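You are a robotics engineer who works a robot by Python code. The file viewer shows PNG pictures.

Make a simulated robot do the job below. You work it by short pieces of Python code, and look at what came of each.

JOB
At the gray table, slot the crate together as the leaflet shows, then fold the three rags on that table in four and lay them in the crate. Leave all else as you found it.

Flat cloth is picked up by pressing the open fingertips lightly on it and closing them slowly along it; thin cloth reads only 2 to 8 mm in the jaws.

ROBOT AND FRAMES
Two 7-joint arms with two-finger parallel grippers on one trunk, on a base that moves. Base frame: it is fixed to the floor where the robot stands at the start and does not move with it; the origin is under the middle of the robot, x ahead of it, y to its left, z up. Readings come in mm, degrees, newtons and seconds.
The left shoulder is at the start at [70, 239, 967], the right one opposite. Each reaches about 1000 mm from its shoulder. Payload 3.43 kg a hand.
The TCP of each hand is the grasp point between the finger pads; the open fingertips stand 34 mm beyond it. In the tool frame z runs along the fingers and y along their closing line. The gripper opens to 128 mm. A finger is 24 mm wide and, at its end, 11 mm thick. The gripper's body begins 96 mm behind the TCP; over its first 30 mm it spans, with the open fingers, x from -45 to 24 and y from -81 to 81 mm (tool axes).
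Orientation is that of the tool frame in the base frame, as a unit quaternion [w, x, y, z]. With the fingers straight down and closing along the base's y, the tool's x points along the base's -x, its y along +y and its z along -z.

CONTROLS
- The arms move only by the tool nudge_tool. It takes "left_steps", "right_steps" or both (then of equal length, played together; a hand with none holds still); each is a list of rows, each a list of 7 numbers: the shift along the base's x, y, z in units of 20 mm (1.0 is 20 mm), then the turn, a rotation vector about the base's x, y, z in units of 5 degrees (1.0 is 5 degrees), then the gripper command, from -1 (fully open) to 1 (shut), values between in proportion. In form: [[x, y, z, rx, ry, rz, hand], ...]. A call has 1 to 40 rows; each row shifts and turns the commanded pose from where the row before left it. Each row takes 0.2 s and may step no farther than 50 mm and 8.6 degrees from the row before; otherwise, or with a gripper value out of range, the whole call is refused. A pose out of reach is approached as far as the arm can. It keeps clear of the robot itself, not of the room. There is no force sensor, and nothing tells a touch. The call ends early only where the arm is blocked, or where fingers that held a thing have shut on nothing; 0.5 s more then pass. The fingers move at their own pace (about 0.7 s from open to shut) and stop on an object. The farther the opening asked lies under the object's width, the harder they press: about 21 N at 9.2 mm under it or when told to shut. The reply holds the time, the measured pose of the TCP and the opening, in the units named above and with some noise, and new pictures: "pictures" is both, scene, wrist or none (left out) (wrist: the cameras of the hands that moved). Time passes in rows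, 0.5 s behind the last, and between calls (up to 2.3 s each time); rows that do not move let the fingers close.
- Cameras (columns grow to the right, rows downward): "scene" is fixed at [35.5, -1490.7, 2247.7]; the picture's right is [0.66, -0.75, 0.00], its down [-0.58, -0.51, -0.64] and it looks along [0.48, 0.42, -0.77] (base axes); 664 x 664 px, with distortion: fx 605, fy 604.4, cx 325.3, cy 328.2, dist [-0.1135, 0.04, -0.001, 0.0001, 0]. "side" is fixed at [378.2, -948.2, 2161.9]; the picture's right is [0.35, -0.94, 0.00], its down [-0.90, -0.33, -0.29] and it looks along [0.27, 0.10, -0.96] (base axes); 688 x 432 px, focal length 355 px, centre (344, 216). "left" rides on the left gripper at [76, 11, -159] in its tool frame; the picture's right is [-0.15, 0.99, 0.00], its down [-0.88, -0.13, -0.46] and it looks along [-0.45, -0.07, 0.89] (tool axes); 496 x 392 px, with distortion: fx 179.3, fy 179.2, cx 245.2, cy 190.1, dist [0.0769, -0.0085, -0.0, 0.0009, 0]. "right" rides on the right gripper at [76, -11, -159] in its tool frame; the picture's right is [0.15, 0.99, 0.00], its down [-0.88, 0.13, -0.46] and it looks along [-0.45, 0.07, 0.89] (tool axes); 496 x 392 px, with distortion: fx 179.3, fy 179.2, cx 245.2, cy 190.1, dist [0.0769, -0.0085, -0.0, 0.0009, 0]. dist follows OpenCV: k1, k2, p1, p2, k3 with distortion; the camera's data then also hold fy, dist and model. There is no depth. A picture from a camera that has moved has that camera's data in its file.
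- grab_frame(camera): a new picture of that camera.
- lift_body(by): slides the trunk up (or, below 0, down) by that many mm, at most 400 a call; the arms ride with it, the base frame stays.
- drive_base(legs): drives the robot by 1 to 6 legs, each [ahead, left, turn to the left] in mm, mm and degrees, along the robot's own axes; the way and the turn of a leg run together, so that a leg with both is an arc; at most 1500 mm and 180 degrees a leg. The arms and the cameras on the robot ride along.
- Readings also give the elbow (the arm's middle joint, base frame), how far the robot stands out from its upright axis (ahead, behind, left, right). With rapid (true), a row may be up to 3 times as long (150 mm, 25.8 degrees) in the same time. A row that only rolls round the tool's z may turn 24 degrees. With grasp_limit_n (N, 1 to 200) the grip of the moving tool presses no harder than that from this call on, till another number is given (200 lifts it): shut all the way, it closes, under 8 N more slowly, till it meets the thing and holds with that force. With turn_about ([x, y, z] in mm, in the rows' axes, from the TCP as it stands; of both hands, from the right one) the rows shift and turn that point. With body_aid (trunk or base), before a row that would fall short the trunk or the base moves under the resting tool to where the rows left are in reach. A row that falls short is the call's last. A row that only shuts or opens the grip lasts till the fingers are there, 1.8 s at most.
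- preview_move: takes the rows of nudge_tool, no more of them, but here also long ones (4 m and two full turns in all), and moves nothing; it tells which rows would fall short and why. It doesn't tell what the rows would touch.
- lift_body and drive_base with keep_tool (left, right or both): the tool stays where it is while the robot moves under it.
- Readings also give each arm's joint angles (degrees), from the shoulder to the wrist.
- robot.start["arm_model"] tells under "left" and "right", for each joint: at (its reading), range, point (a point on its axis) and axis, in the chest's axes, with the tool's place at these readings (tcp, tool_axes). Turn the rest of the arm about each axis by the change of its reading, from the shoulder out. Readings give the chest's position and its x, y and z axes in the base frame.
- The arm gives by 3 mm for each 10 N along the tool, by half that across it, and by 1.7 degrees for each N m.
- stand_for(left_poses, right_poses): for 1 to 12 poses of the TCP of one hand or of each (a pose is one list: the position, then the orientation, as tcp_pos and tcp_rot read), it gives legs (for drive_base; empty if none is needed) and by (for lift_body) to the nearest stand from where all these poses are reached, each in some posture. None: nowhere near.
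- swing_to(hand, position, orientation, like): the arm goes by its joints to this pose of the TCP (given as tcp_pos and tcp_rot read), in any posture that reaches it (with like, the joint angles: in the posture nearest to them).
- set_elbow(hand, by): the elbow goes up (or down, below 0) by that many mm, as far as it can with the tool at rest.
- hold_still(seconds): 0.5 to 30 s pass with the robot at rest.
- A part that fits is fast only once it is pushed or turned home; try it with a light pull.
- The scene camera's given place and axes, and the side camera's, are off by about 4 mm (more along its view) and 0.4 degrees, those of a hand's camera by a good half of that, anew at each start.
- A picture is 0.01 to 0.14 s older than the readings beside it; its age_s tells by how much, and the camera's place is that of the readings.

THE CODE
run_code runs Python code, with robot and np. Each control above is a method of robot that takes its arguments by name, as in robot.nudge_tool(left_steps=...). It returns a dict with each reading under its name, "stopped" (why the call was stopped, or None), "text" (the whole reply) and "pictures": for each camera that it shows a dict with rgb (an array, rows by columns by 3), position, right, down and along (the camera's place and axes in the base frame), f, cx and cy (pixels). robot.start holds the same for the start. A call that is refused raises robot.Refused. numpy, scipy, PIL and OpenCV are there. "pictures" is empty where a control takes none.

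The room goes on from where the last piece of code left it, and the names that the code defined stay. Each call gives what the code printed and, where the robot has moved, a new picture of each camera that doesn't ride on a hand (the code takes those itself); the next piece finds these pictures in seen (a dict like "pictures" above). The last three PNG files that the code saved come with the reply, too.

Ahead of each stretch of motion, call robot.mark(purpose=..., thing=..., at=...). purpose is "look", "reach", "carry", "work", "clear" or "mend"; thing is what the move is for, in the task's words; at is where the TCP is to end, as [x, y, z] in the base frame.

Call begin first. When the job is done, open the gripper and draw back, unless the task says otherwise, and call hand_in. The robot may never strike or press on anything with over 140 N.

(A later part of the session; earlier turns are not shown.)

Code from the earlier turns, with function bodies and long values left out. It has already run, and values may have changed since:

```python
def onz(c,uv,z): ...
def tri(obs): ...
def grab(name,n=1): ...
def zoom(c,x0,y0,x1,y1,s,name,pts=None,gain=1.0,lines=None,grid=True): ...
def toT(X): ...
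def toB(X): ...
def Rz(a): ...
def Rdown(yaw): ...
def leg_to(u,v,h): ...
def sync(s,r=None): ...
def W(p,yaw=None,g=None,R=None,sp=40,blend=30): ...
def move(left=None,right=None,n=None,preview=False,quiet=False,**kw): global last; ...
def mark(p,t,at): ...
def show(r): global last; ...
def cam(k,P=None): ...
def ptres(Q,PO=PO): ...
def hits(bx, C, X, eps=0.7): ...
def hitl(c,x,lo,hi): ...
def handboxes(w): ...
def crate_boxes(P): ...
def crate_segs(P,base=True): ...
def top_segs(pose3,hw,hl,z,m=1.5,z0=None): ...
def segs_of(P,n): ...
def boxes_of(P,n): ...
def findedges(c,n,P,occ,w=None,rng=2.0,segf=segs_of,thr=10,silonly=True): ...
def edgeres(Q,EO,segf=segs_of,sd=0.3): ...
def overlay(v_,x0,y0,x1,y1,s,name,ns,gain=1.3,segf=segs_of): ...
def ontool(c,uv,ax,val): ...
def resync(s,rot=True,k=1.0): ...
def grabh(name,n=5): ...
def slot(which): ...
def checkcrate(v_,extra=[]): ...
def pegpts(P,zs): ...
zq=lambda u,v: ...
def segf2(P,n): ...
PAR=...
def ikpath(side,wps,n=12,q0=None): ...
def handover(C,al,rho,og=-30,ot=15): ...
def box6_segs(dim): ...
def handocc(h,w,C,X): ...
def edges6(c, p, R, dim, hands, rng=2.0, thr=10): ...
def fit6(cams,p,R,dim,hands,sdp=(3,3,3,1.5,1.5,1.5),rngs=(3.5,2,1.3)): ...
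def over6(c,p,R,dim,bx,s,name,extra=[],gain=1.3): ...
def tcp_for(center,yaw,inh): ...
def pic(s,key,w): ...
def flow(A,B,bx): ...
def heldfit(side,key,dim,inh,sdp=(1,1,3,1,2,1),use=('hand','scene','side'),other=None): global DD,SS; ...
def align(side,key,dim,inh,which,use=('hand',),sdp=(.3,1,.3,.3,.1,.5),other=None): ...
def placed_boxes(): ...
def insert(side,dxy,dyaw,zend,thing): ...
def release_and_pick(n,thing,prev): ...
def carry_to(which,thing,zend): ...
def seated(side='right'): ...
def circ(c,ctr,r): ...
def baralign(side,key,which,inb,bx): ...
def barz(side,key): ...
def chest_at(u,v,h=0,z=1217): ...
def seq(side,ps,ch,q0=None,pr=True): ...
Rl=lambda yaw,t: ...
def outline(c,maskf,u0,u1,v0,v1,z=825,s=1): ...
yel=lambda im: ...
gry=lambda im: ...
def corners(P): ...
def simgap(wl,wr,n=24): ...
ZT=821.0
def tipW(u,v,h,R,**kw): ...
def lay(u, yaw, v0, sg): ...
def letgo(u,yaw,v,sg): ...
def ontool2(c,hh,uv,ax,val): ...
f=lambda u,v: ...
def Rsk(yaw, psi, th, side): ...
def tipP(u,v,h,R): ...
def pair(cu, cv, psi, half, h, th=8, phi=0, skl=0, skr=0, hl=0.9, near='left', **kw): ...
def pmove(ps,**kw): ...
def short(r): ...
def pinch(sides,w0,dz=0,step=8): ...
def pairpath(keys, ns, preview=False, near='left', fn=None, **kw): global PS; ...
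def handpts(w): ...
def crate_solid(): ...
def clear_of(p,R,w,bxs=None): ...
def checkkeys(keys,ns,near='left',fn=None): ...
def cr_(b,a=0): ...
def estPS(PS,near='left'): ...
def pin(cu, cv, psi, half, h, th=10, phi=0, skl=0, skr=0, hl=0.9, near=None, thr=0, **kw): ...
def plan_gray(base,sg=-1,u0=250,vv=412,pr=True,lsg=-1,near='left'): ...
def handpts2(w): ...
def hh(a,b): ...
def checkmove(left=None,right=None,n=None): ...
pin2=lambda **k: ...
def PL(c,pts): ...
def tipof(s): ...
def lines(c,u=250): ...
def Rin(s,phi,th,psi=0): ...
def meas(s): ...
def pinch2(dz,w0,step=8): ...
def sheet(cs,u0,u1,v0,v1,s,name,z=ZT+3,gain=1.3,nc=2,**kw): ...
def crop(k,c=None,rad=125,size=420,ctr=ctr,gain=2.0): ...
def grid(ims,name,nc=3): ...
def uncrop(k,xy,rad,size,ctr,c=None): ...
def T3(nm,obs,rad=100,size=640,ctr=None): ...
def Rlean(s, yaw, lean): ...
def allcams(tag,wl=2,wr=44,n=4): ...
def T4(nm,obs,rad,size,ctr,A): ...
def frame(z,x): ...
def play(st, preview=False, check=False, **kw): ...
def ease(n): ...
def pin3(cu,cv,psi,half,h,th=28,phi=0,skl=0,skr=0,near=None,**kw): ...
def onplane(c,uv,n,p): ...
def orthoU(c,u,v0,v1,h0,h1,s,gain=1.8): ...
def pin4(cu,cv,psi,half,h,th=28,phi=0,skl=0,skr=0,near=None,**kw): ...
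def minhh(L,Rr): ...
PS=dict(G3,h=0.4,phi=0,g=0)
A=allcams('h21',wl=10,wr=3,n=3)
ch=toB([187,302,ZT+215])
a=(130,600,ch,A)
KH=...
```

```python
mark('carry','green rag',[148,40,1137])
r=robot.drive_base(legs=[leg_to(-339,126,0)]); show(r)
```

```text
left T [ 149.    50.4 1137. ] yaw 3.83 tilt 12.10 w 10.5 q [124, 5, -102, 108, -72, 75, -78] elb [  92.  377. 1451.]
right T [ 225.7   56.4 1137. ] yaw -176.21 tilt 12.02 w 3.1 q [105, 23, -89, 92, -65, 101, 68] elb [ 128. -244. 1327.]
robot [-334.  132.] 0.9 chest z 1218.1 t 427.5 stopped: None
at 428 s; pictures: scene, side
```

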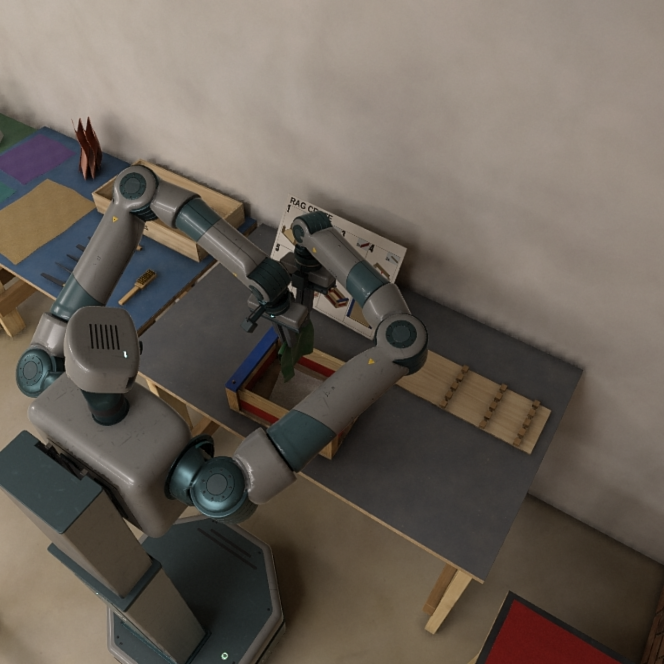

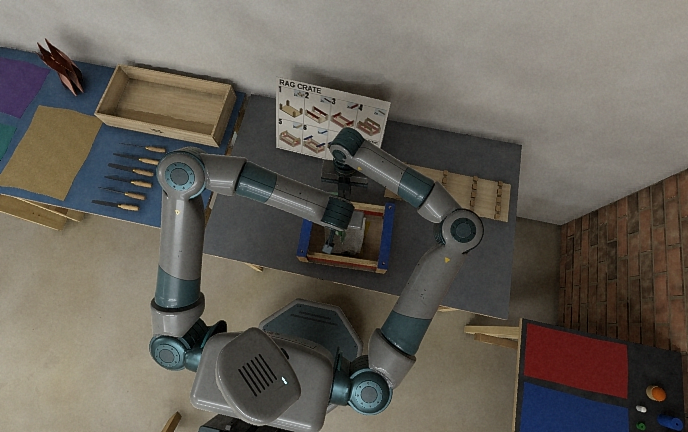

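```python
for s in('left','right'): sync(s); resync(s)
PS=estPS(PS); print(PS)
r=pairpath([PS]+KH[:4],[4,2,2,3],preview=True)
if 'every row' in r['text'] and abs(PS['cu']-185)<20 and abs(PS['cv']-45)<25:
    mark('carry','green rag',[145,-20,895])
    r=pairpath([PS]+KH[:4],[4,2,2,3])
    cl=pic('left','Lh22',10); crr=pic('right','Rh22',3)
    zoom(cl,130,30,400,260,4,'o1.png',gain=1.5); zoom(crr,100,30,370,260,4,'o2.png',gain=1.5)
```

```text
resync left [-0.01 -0.52  0.16] [0.06 0.02 0.01]
resync right [ 1.01 -1.   -0.39] [0.12 0.02 0.03]
{'th': 12, 'phi': 0, 'skl': 0, 'skr': 0, 'g': 0, 'cu': np.float64(187.89739272401195), 'cv': np.float64(52.56078843119141), 'psi': np.float64(4.215363510157829), 'half': 31.5, 'h': np.float64(282.1839942295131)}
11 rows: every row is in reach
left T [144.1  28.5 987.1] yaw -0.67 tilt 23.49 w 10.5 q [113, -13, -114, 97, -76, 82, -76] elb [ 113.  245. 1366.]
right T [219.7  33.3 986.6] yaw -172.22 tilt 23.29 w 3.1 q [87, 36, -87, 102, -72, 80, 58] elb [  99. -334. 1199.]
robot [-334.  132.] 0.9 chest z 1217.6 t 431.1 stopped: None
 err left [-0.2  0.1 -0.1]
 err right [-1.6  0.1  0.3]
at 431 s; pictures: scene, side, o1.png, o2.png
```

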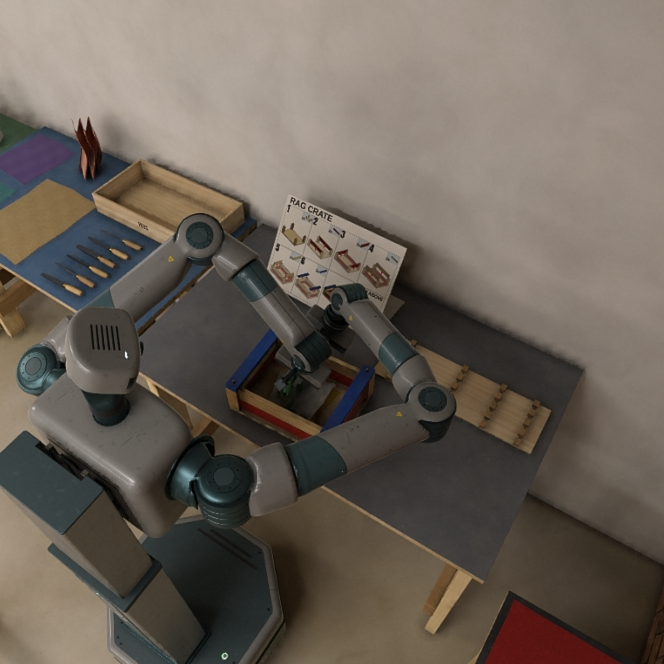

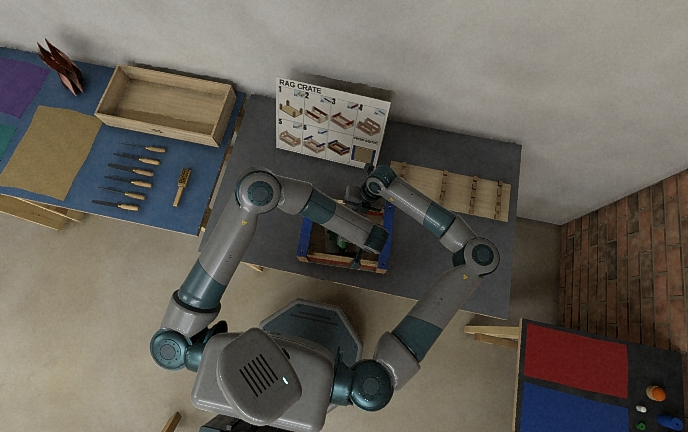

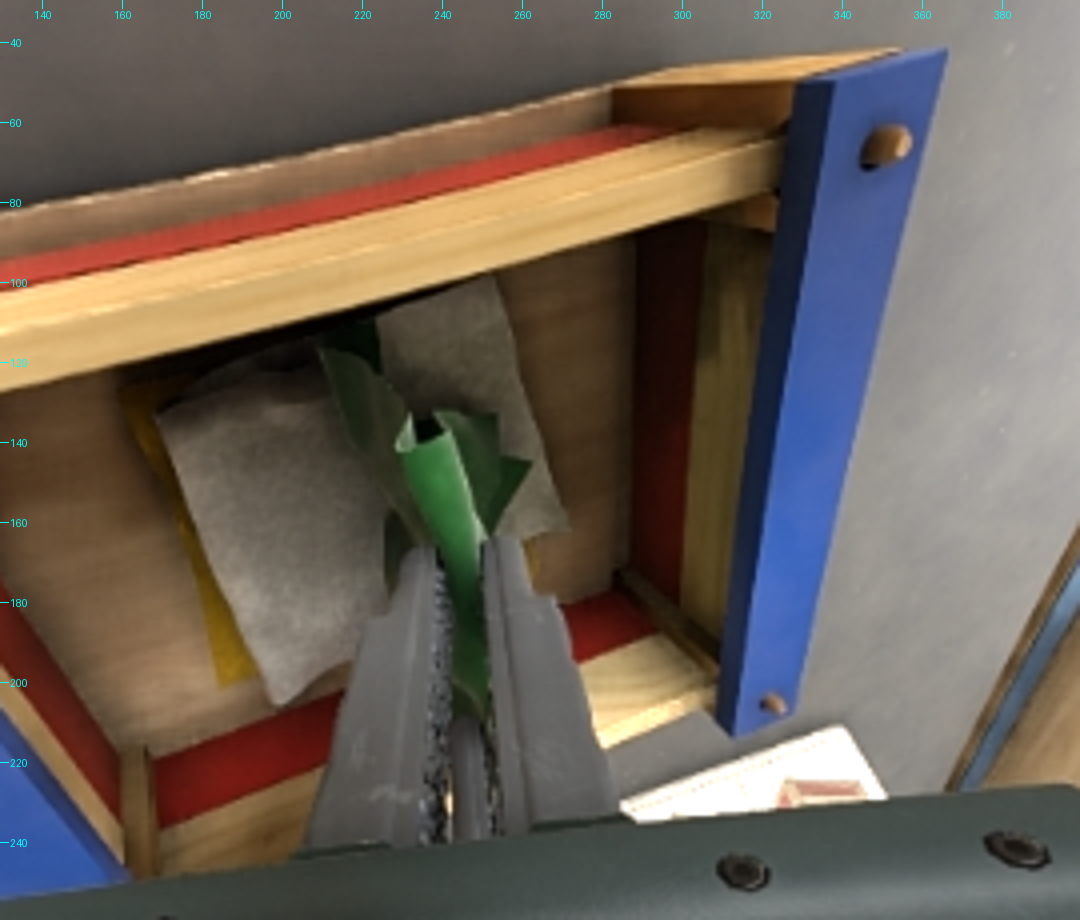

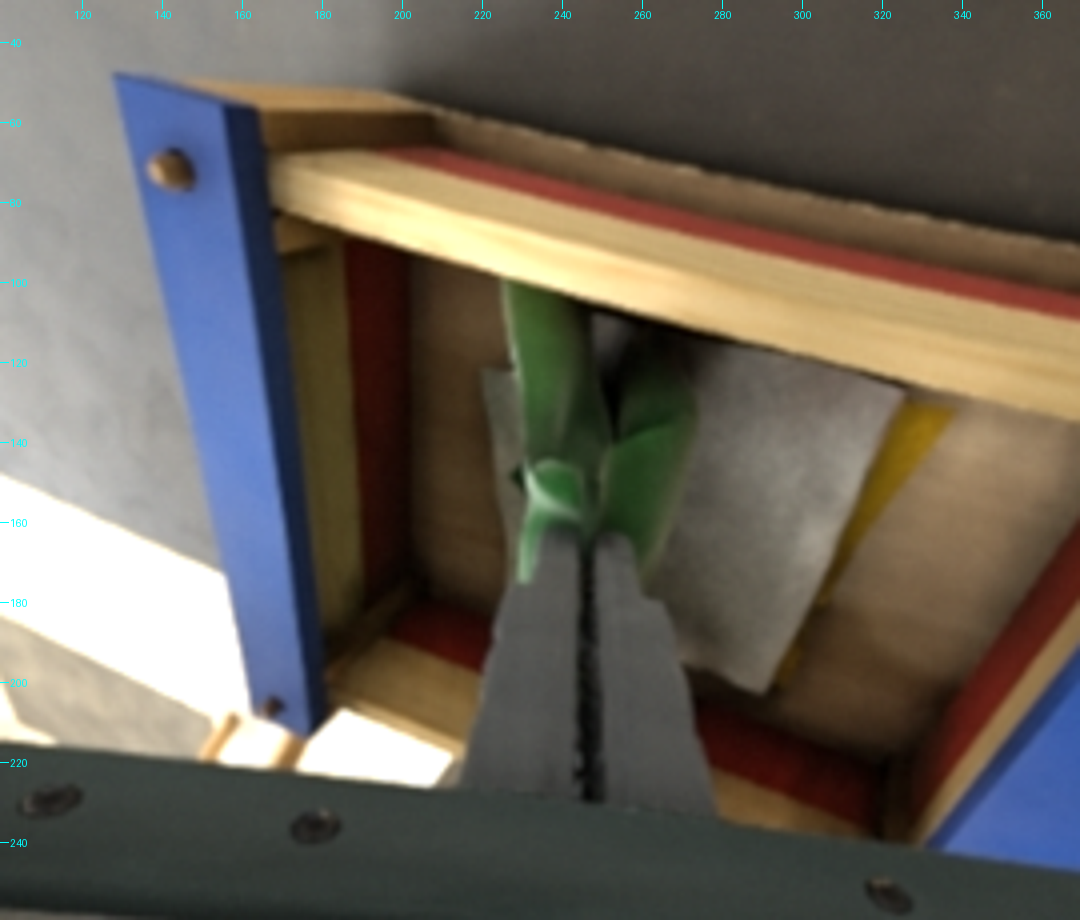

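```python
cl,crr=cam('Lh22'),cam('Rh22')
def tocr(p):
    c=PAR['crate']; d=Rz(-c[2])@(np.array([p[0]-c[0],p[1]-c[1],0])); return np.array([d[0],d[1],p[2]-ZT]).round()
for nm,c,px,h in [('front near corner',cl,(222,108),36),('front near bend',cl,(209,115),55),('rear near',cl,(253,133),40),('rear near2',cl,(262,144),30),('front far',crr,(262,112),30),('front far bulge',crr,(273,130),60)]:
    print(nm,tocr(toT(onz(c,[px],ZT+h))[0]))
X,e=tri([(cl,np.array([262,144.])),(crr,np.array([228,148.5]))]); print(tocr(toT(X)),e)
print(tocr(tipof('left')),tocr(tipof('right')))
grid([zoom(cl,195,90,285,200,6,'o1.png',gain=2.6),zoom(crr,205,90,295,200,6,'o1.png',gain=2.6)],'o1.png',nc=2)
```

```text
front near corner [-76.  18.  36.]
front near bend [-77.  -5.  55.]
rear near [-31.  58.  40.]
rear near2 [-3. 76. 30.]
front far [74. 26. 30.]
front far bulge [64. -2. 60.]
[-2. 76. 28.] [array([-0.37,  0.05]), array([-0.35, -0.04])]
[-26.   6. 135.] [ 36.   6. 134.]
at 431 s; pictures: o1.png
```

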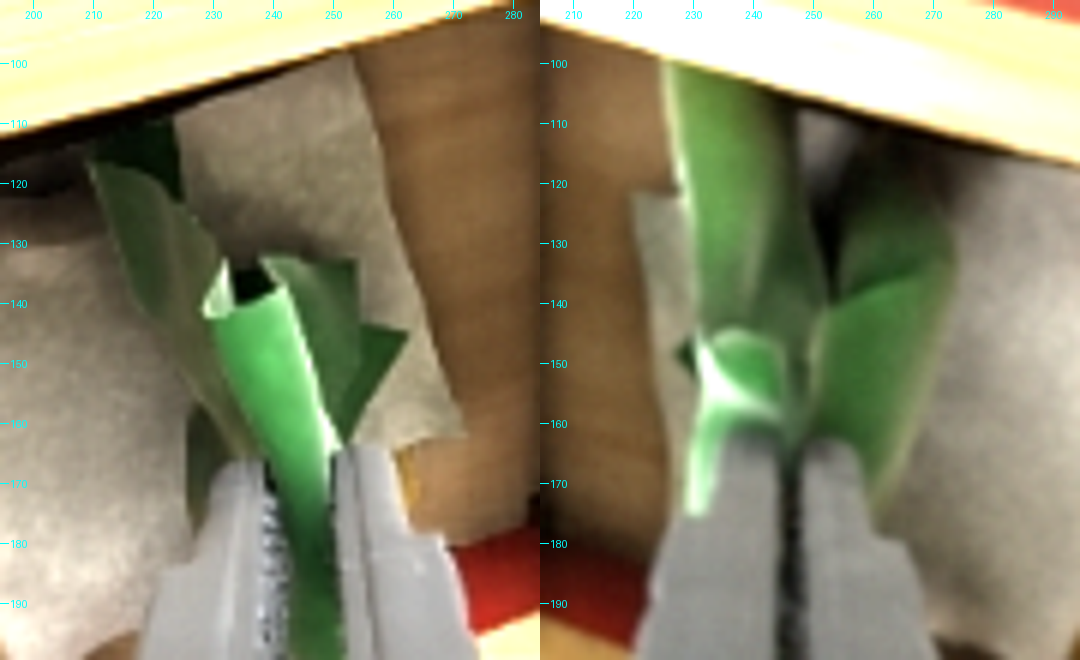

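```python
K1=[dict(h=157,phi=-22,**cr_(30,4)),dict(h=162,phi=-26,**cr_(64,3)),dict(h=144,phi=-27,**cr_(68,3)),dict(h=128,phi=-25,**cr_(28,4))]
ns=[2,2,2,3]
checkkeys([PS]+K1,ns)
mark('mend','green rag',[145,50,980])
r=pairpath([PS]+K1,ns)
cl=pic('left','Lh23',10); crr=pic('right','Rh23',3)
grid([zoom(cl,185,80,295,210,5,'o1.png',gain=2.4),zoom(crr,195,80,305,210,5,'o1.png',gain=2.4)],'o1.png',nc=2)
```

```text
clearance (crate, table): [[63, 142], [68, 150], [71, 153], [69, 154], [62, 147], [55, 136], [56, 129], [54, 124], [53, 120]]
left T [141.5  48.  980. ] yaw -1.59 tilt 27.63 w 10.5 q [113, -14, -116, 98, -75, 84, -77] elb [ 113.  240. 1363.]
right T [217.9  52.8 980.1] yaw -171.23 tilt 27.36 w 3.1 q [84, 36, -86, 102, -72, 76, 57] elb [ 100. -333. 1186.]
robot [-334.  132.] 0.9 chest z 1218.8 t 433.6 stopped: None
 err left [-0.6  0.4 -0. ]
 err right [-1.3  0.3  1. ]
at 434 s; pictures: scene, side, o1.png
```

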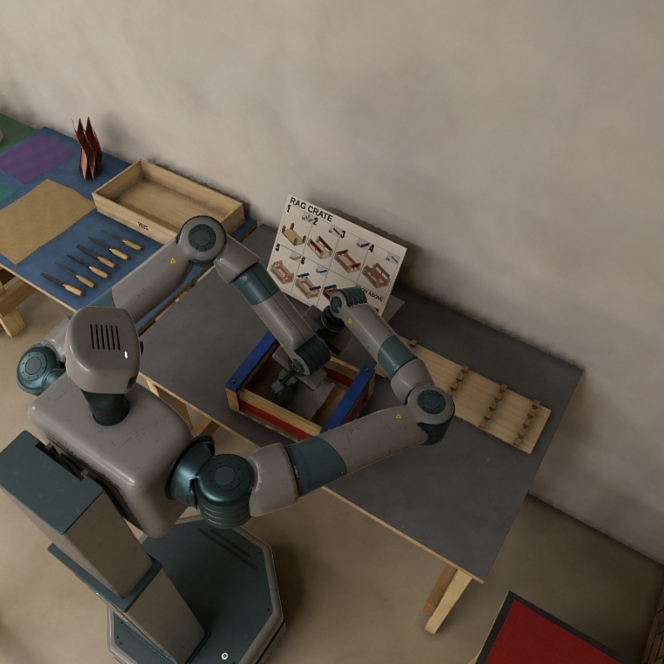

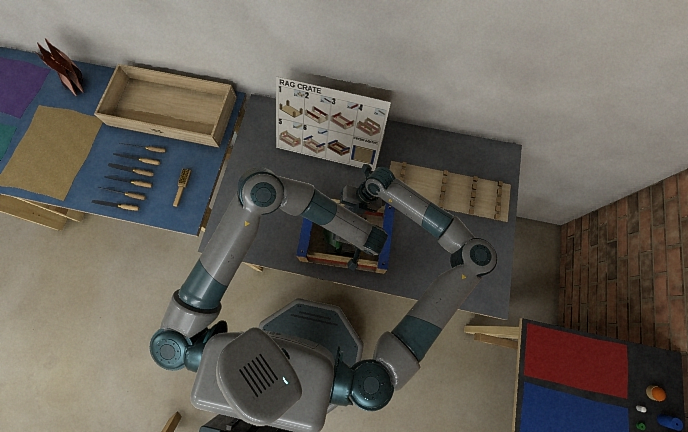

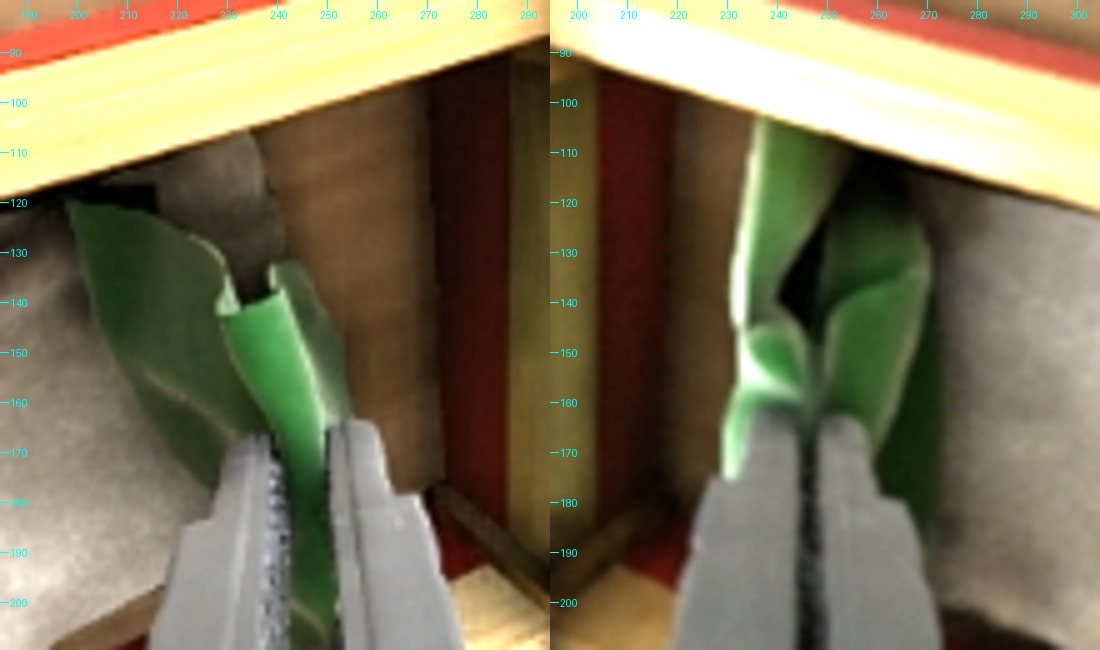

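```python
for nm,c,px,h in [('front near corner',cl,(215.5,116),36),('front near bend',cl,(198,120),55),('front near bend',cl,(198,120),40),('front far',crr,(258,112),30),('front far bulge',crr,(270,130),60),('front side',crr,(273,170),40)]:
    print(nm,tocr(toT(onz(c,[px],ZT+h))[0]))
c=grab('left',6); zoom(c,180,95,260,190,10,'o1.png',gain=3.5)
d=grab('side',6); zoom(d,305,205,375,270,12,'o2.png',gain=2.2)
s_=grab('scene',6); zoom(s_,255,345,335,425,10,'o3.png',gain=2.2)
```

```text
front near corner [-72.  35.  36.]
front near bend [-79.   7.  55.]
front near bend [-74.  10.  40.]
front far [72. 62. 30.]
front far bulge [64. 29. 60.]
front side [-3. 13. 40.]
at 434 s; pictures: o1.png, o2.png, o3.png
```

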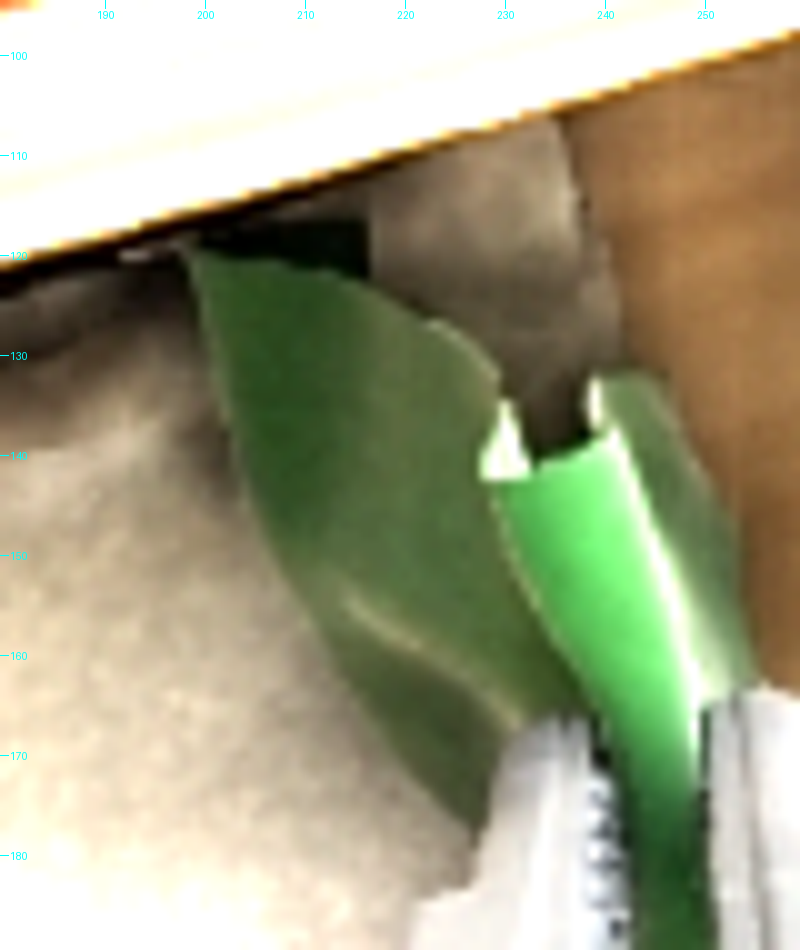

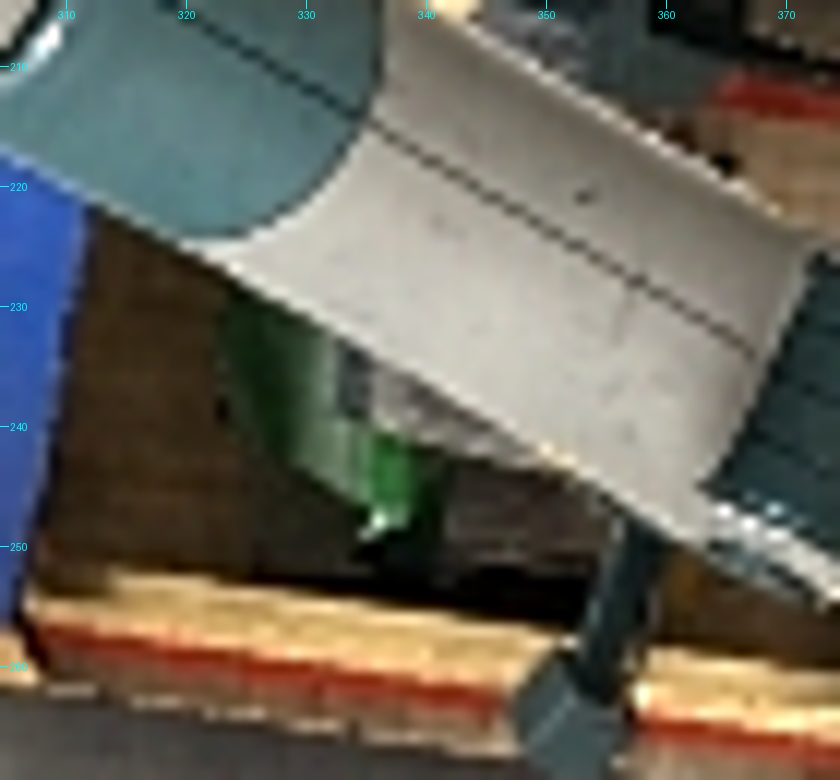

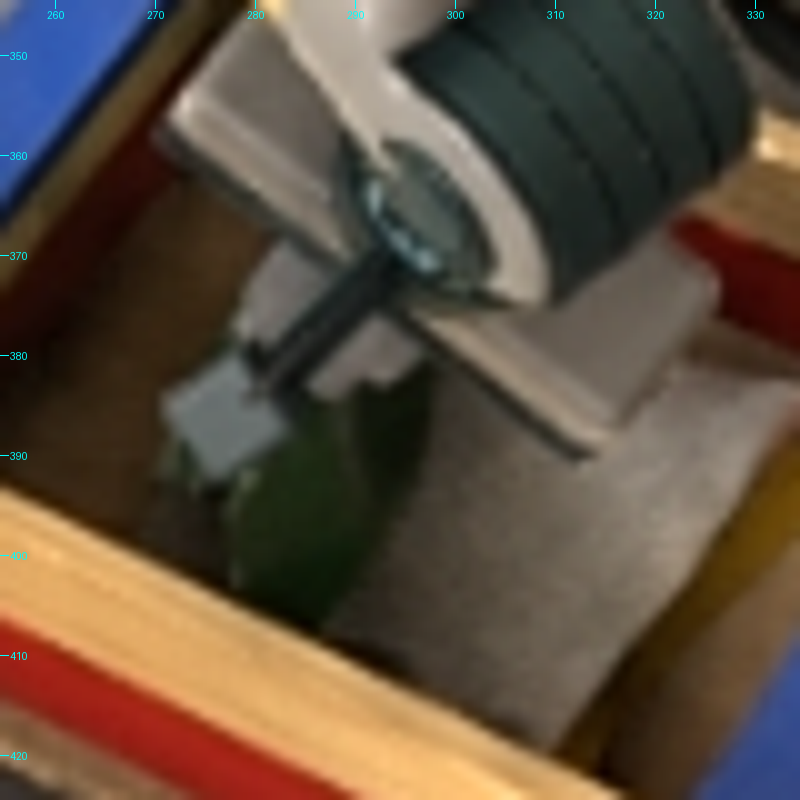

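```python
K2=[dict(h=116,phi=-22,psi=8,**cr_(-14,5)),dict(h=84,phi=-15,psi=11,**cr_(-44,6)),dict(h=45,phi=-9,psi=11,**cr_(-62,6))]
K3=[dict(h=51,g=22,phi=-7,**cr_(-63,6)),dict(h=57,phi=0,g=22,psi=8,**cr_(-82,6)),dict(h=105,phi=0,g=24,psi=5,**cr_(-70,5))]
checkkeys([PS]+K2+K3,[3,3,3,2,2,3]); r=pairpath([PS]+K2+K3,[3,3,3,2,2,3],preview=True)
if 'every row' in r['text']:
    mark('carry','green rag',[150,-35,900])
    r=pairpath([PS]+K2,[3,3,4])
    cl=pic('left','Lh24',10); crr=pic('right','Rh24',3)
    zoom(cl,130,60,400,260,4,'o1.png',gain=1.8); zoom(crr,100,60,370,260,4,'o2.png',gain=1.8)
```

```text
clearance (crate, table): [[51, 118], [50, 114], [48, 109], [45, 101], [42, 90], [38, 78], [34, 63], [28, 48], [26, 41], [23, 42], [19, 46], [16, 50], [12, 55], [13, 64], [19, 81], [32, 103]]
16 rows: every row is in reach
left T [149.7 -38.5 900. ] yaw 9.18 tilt 14.95 w 10.5 q [102, -17, -116, 90, -86, 74, -66] elb [ 126.  218. 1285.]
right T [224.7 -23.3 899.5] yaw -167.19 tilt 14.74 w 3.1 q [83, 36, -94, 99, -82, 84, 50] elb [  97. -333. 1173.]
robot [-334.  132.] 0.9 chest z 1218.6 t 436.6 stopped: None
 err left [-0.7 -0.4  0.3]
 err right [-1.5  0.1  0.7]
at 437 s; pictures: scene, side, o1.png, o2.png
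```

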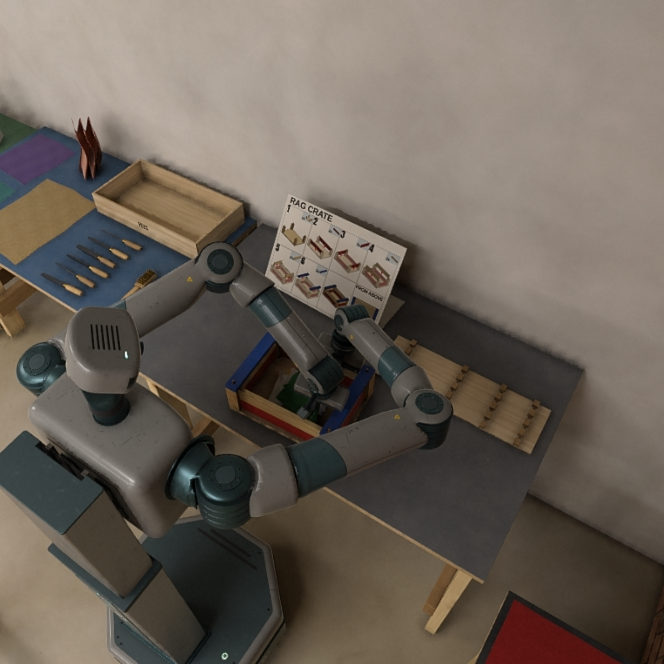

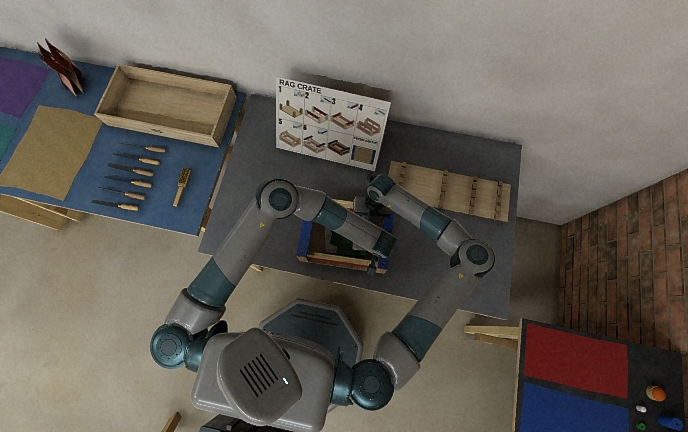

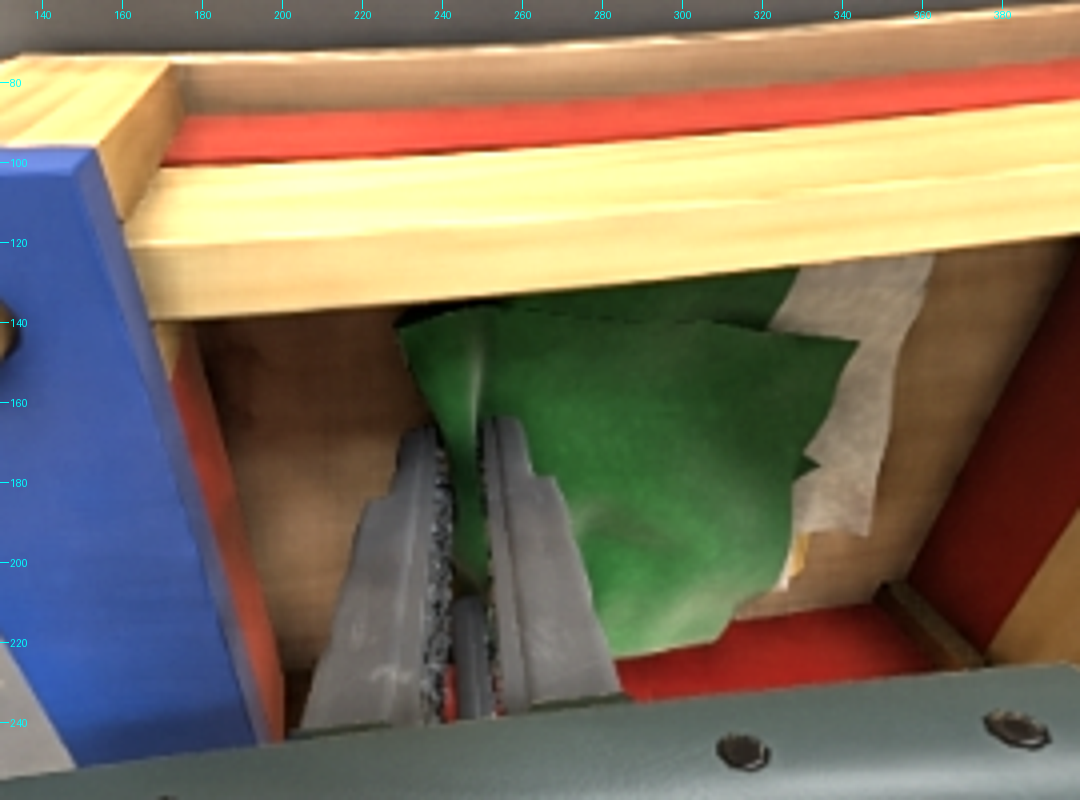

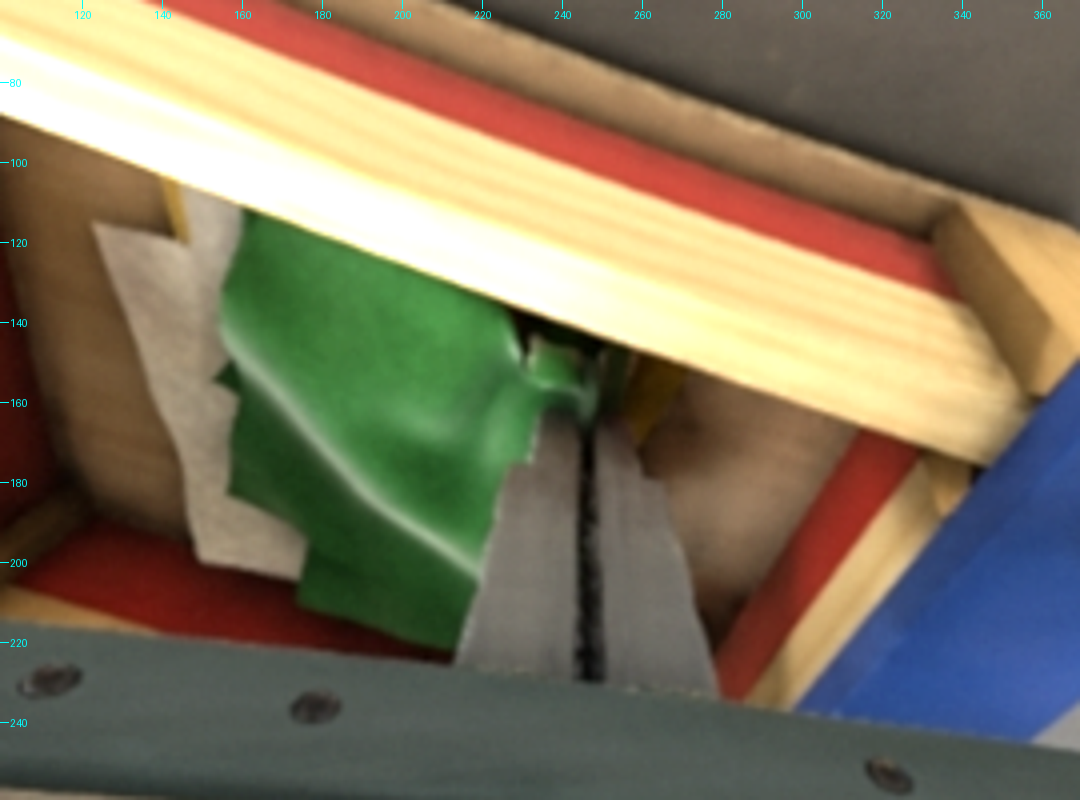

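```python
for k in 'lr':
    c=grab({'l':'left','r':'right'}[k],5); c['name']={'l':'left','r':'right'}[k]; globals()['c'+k*(1 if k=='l' else 2)]=cam(c)
for nm,a,b in [('outer',(343.5,144.5),(157,182)),('small tip',(334,175),(153,154))]:
    X,e=tri([(cl,np.array(a,float)),(crr,np.array(b,float))]); print(nm,tocr(toT(X)),e)
print('lower corner',tocr(toT(onz(crr,[(174,210)],ZT+38))[0]))
print(tocr(tipof('left')),tocr(tipof('right')))
d=grab('side',8); d['name']='side'; d=cam(d); s_=grab('scene',8); s_['name']='scene'; s_=cam(s_)
sheet([cl,crr,d,s_],70,300,-90,150,2.5,'o1.png',z=ZT+38,gain=2.2)
```

```text
outer [-43.  58.  30.] [array([-0.36, -0.02]), array([-0.28,  0.05])]
small tip [ 3. 62. 29.] [array([-0.01, -0.01]), array([0.01, 0.01])]
lower corner [-81.  27.  38.]
[-25. -66.  46.] [ 37. -58.  45.]
at 437 s; pictures: o1.png
```

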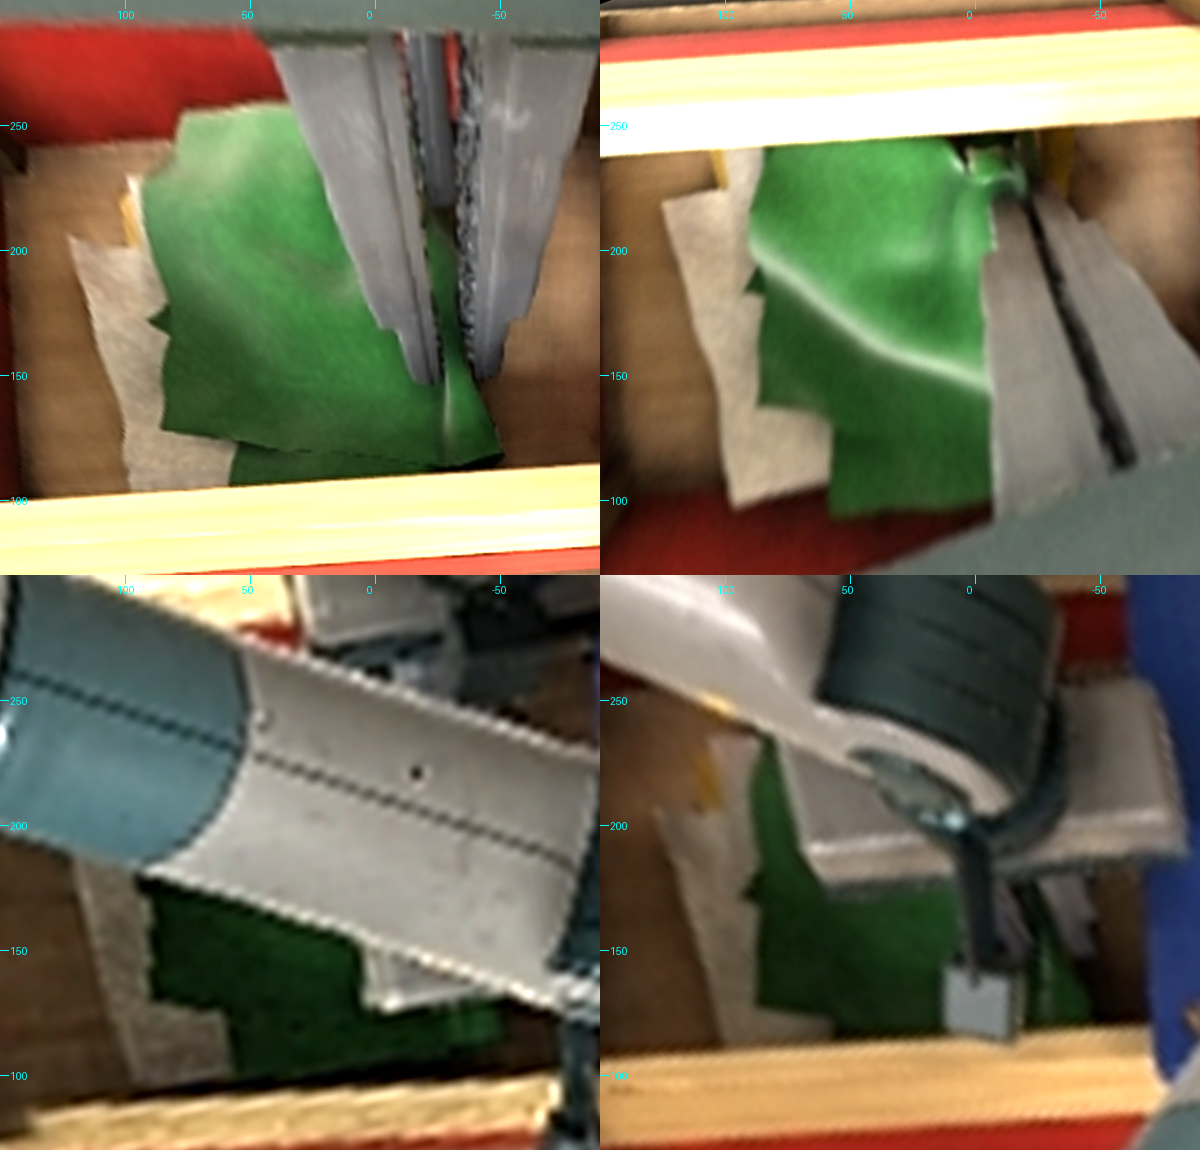

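```python
K3=[dict(h=51,g=22,phi=-7,**cr_(-63,6)),dict(h=57,phi=0,g=22,psi=8,**cr_(-80,6)),dict(h=112,phi=0,g=24,psi=5,**cr_(-62,5))]
checkkeys([PS]+K3,[2,2,3])
mark('clear','green rag',[150,-28,965])
r=pairpath([PS]+K3,[2,2,3])
A=allcams('h25',wl=24,wr=24,n=5)
zoom(A['L'],180,80,370,230,6,'o1.png',gain=2.0); zoom(A['R'],120,70,310,230,6,'o2.png',gain=2.0)
sheet([A[k] for k in 'LRDS'],70,300,-90,150,2.5,'o3.png',z=ZT+38,gain=2.2)
```

```text
clearance (crate, table): [[21, 43], [19, 46], [17, 50], [14, 55], [16, 65], [25, 84], [40, 110]]
left T [147.6 -29.3 967.2] yaw 4.98 tilt 12.01 w 24.8 q [107, -9, -110, 101, -88, 70, -67] elb [ 134.  277. 1333.]
right T [223.8 -22.6 966.4] yaw -175.05 tilt 11.92 w 24.5 q [91, 34, -94, 101, -80, 92, 63] elb [ 110. -315. 1224.]
robot [-334.  132.] 0.9 chest z 1218.9 t 438.8 stopped: None
 err left [-0.3 -0.2  0. ]
 err right [-1.  -0.3  0.1]
at 439 s; pictures: scene, side, o1.png, o2.png, o3.png
```

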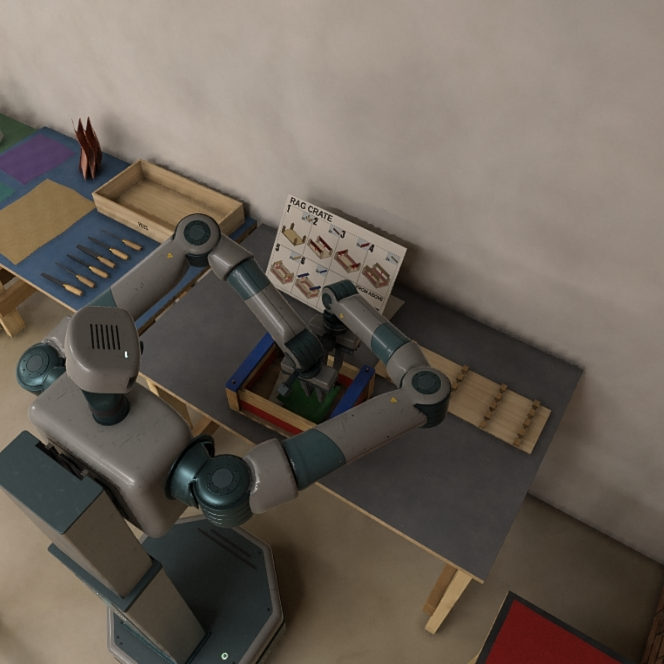

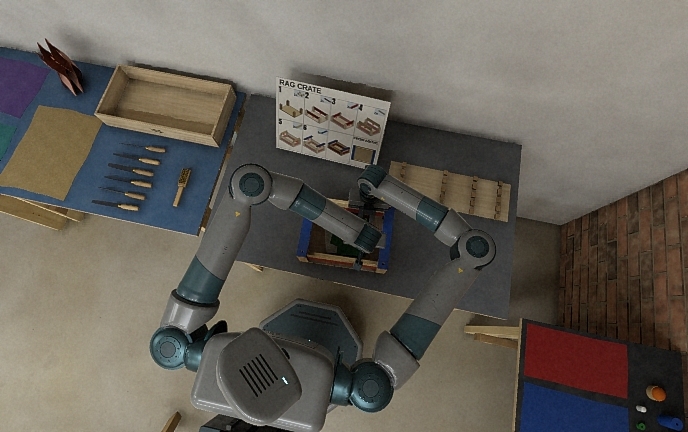

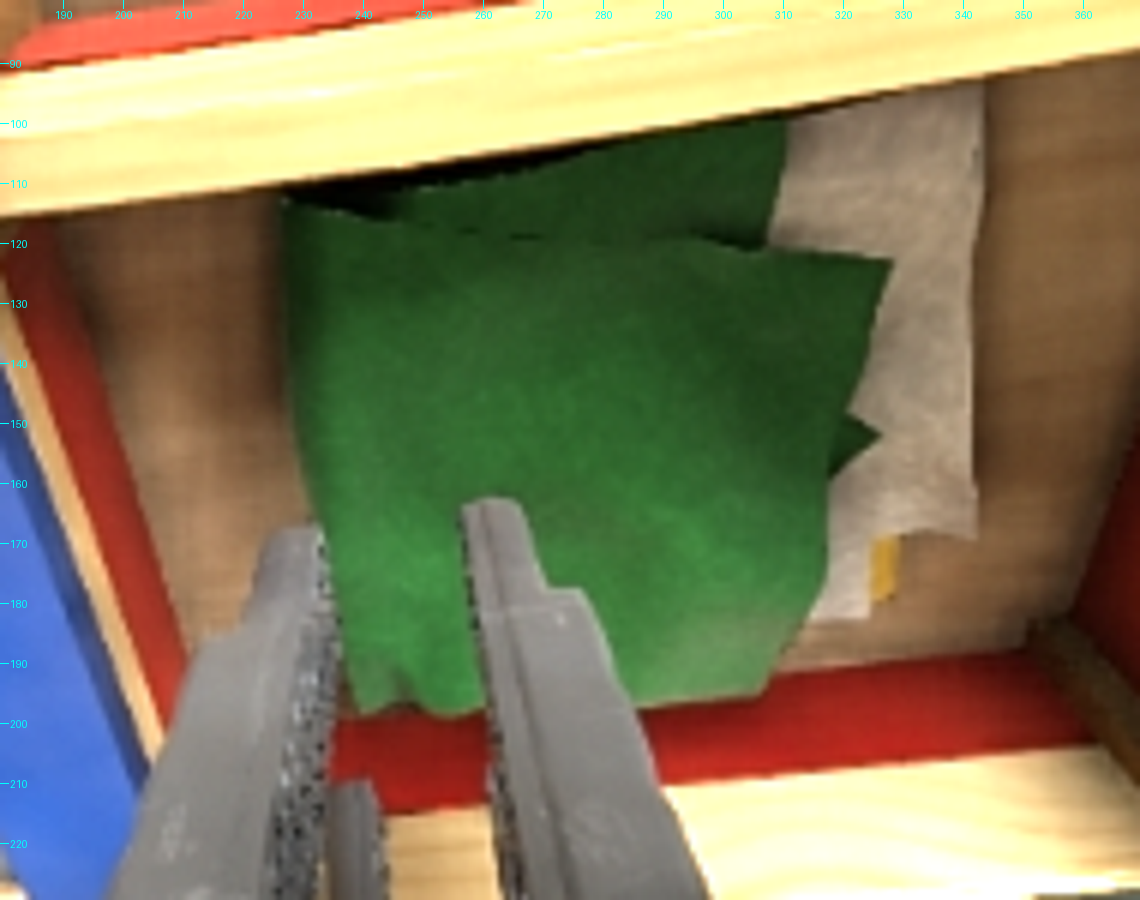

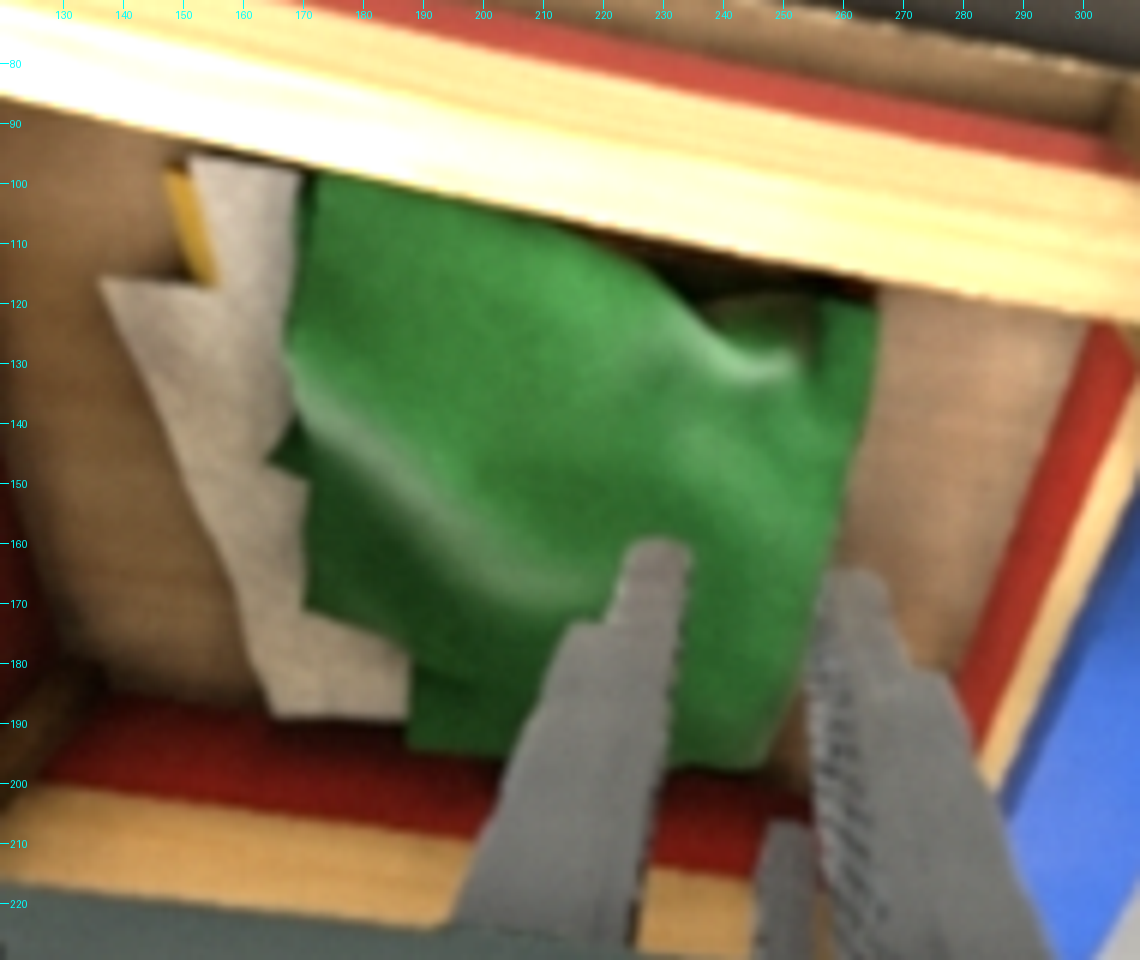

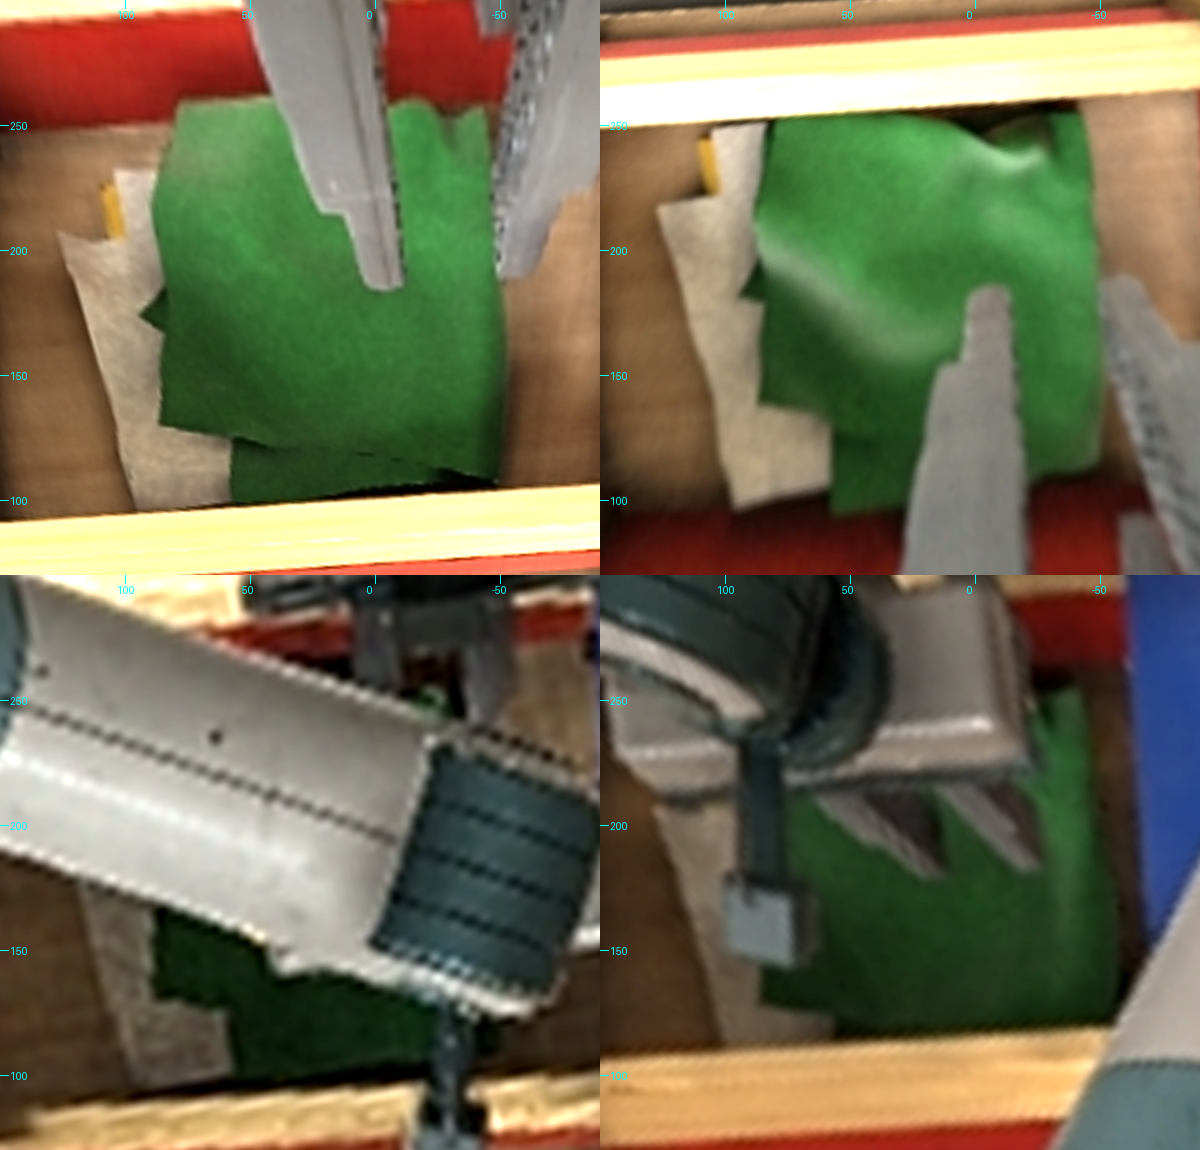

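```python
def crT(a,b): q=cr_(b,a); return q['cu'],q['cv']
L=[W([135,10,1040],R=pair(0,0,8,0,0,10)['left']['R'],g=30,blend=45),W([120,170,1085],yaw=25,g=36,blend=50),W([130,300,1085],yaw=50,g=40)]
u_,v_=crT(46,34)
Rr=[W([238,-28,1000],R=pair(0,0,8,0,0,8)['right']['R'],g=30,blend=10,sp=12),W([235,20,1005],yaw=235,g=48,blend=20),tipW(u_,v_,118,Rdown(273.6),g=60)]
checkmove(L,Rr); r=move(L,Rr,preview=True); mn=minhh(L,Rr); print(mn)
if mn>22 and 'every row' in r['text']:
    mark('mend','green rag',[u_,v_,900])
    r=move(L,Rr)
    A=allcams('h26',wl=40,wr=60,n=5)
    zoom(A['R'],160,70,340,230,6,'o1.png',gain=2.0)
    sheet([A[k] for k in 'LRDS'],70,300,-90,150,2.5,'o3.png',z=ZT+38,gain=2.2)
```

```text
16 rows (hands, crate, table): [(31, 40, 115), (36, 39, 126), (39, 41, 137), (40, 46, 143), (40, 49, 145), (32, 48, 146), (26, 47, 147), (35, 46, 147), (48, 46, 148), (59, 45, 147), (74, 41, 144), (64, 36, 139), (61, 30, 133), (63, 25, 127), (65, 20, 121), (70, 18, 118)]
16 rows: every row is in reach
25.813872317361504
left T [ 130.   299.8 1085.1] yaw 49.95 tilt 0.26 w 40.0 q [121, 39, -111, 126, -70, 76, -51] elb [  35.  619. 1391.]
right T [220.   72.6 974.1] yaw -86.75 tilt 0.00 w 59.5 q [91, 25, -92, 107, -90, 88, -11] elb [ 137. -256. 1224.]
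robot [-334.  132.] 0.9 chest z 1218.1 t 443.3 stopped: None
 err left [-0.  -0.2  0.1] [-0.19  0.17 -0.05]
 err right [-1.3 -0.1  1.1] [ 0.    0.   -0.35]
at 443 s; pictures: scene, side, o1.png, o3.png
```

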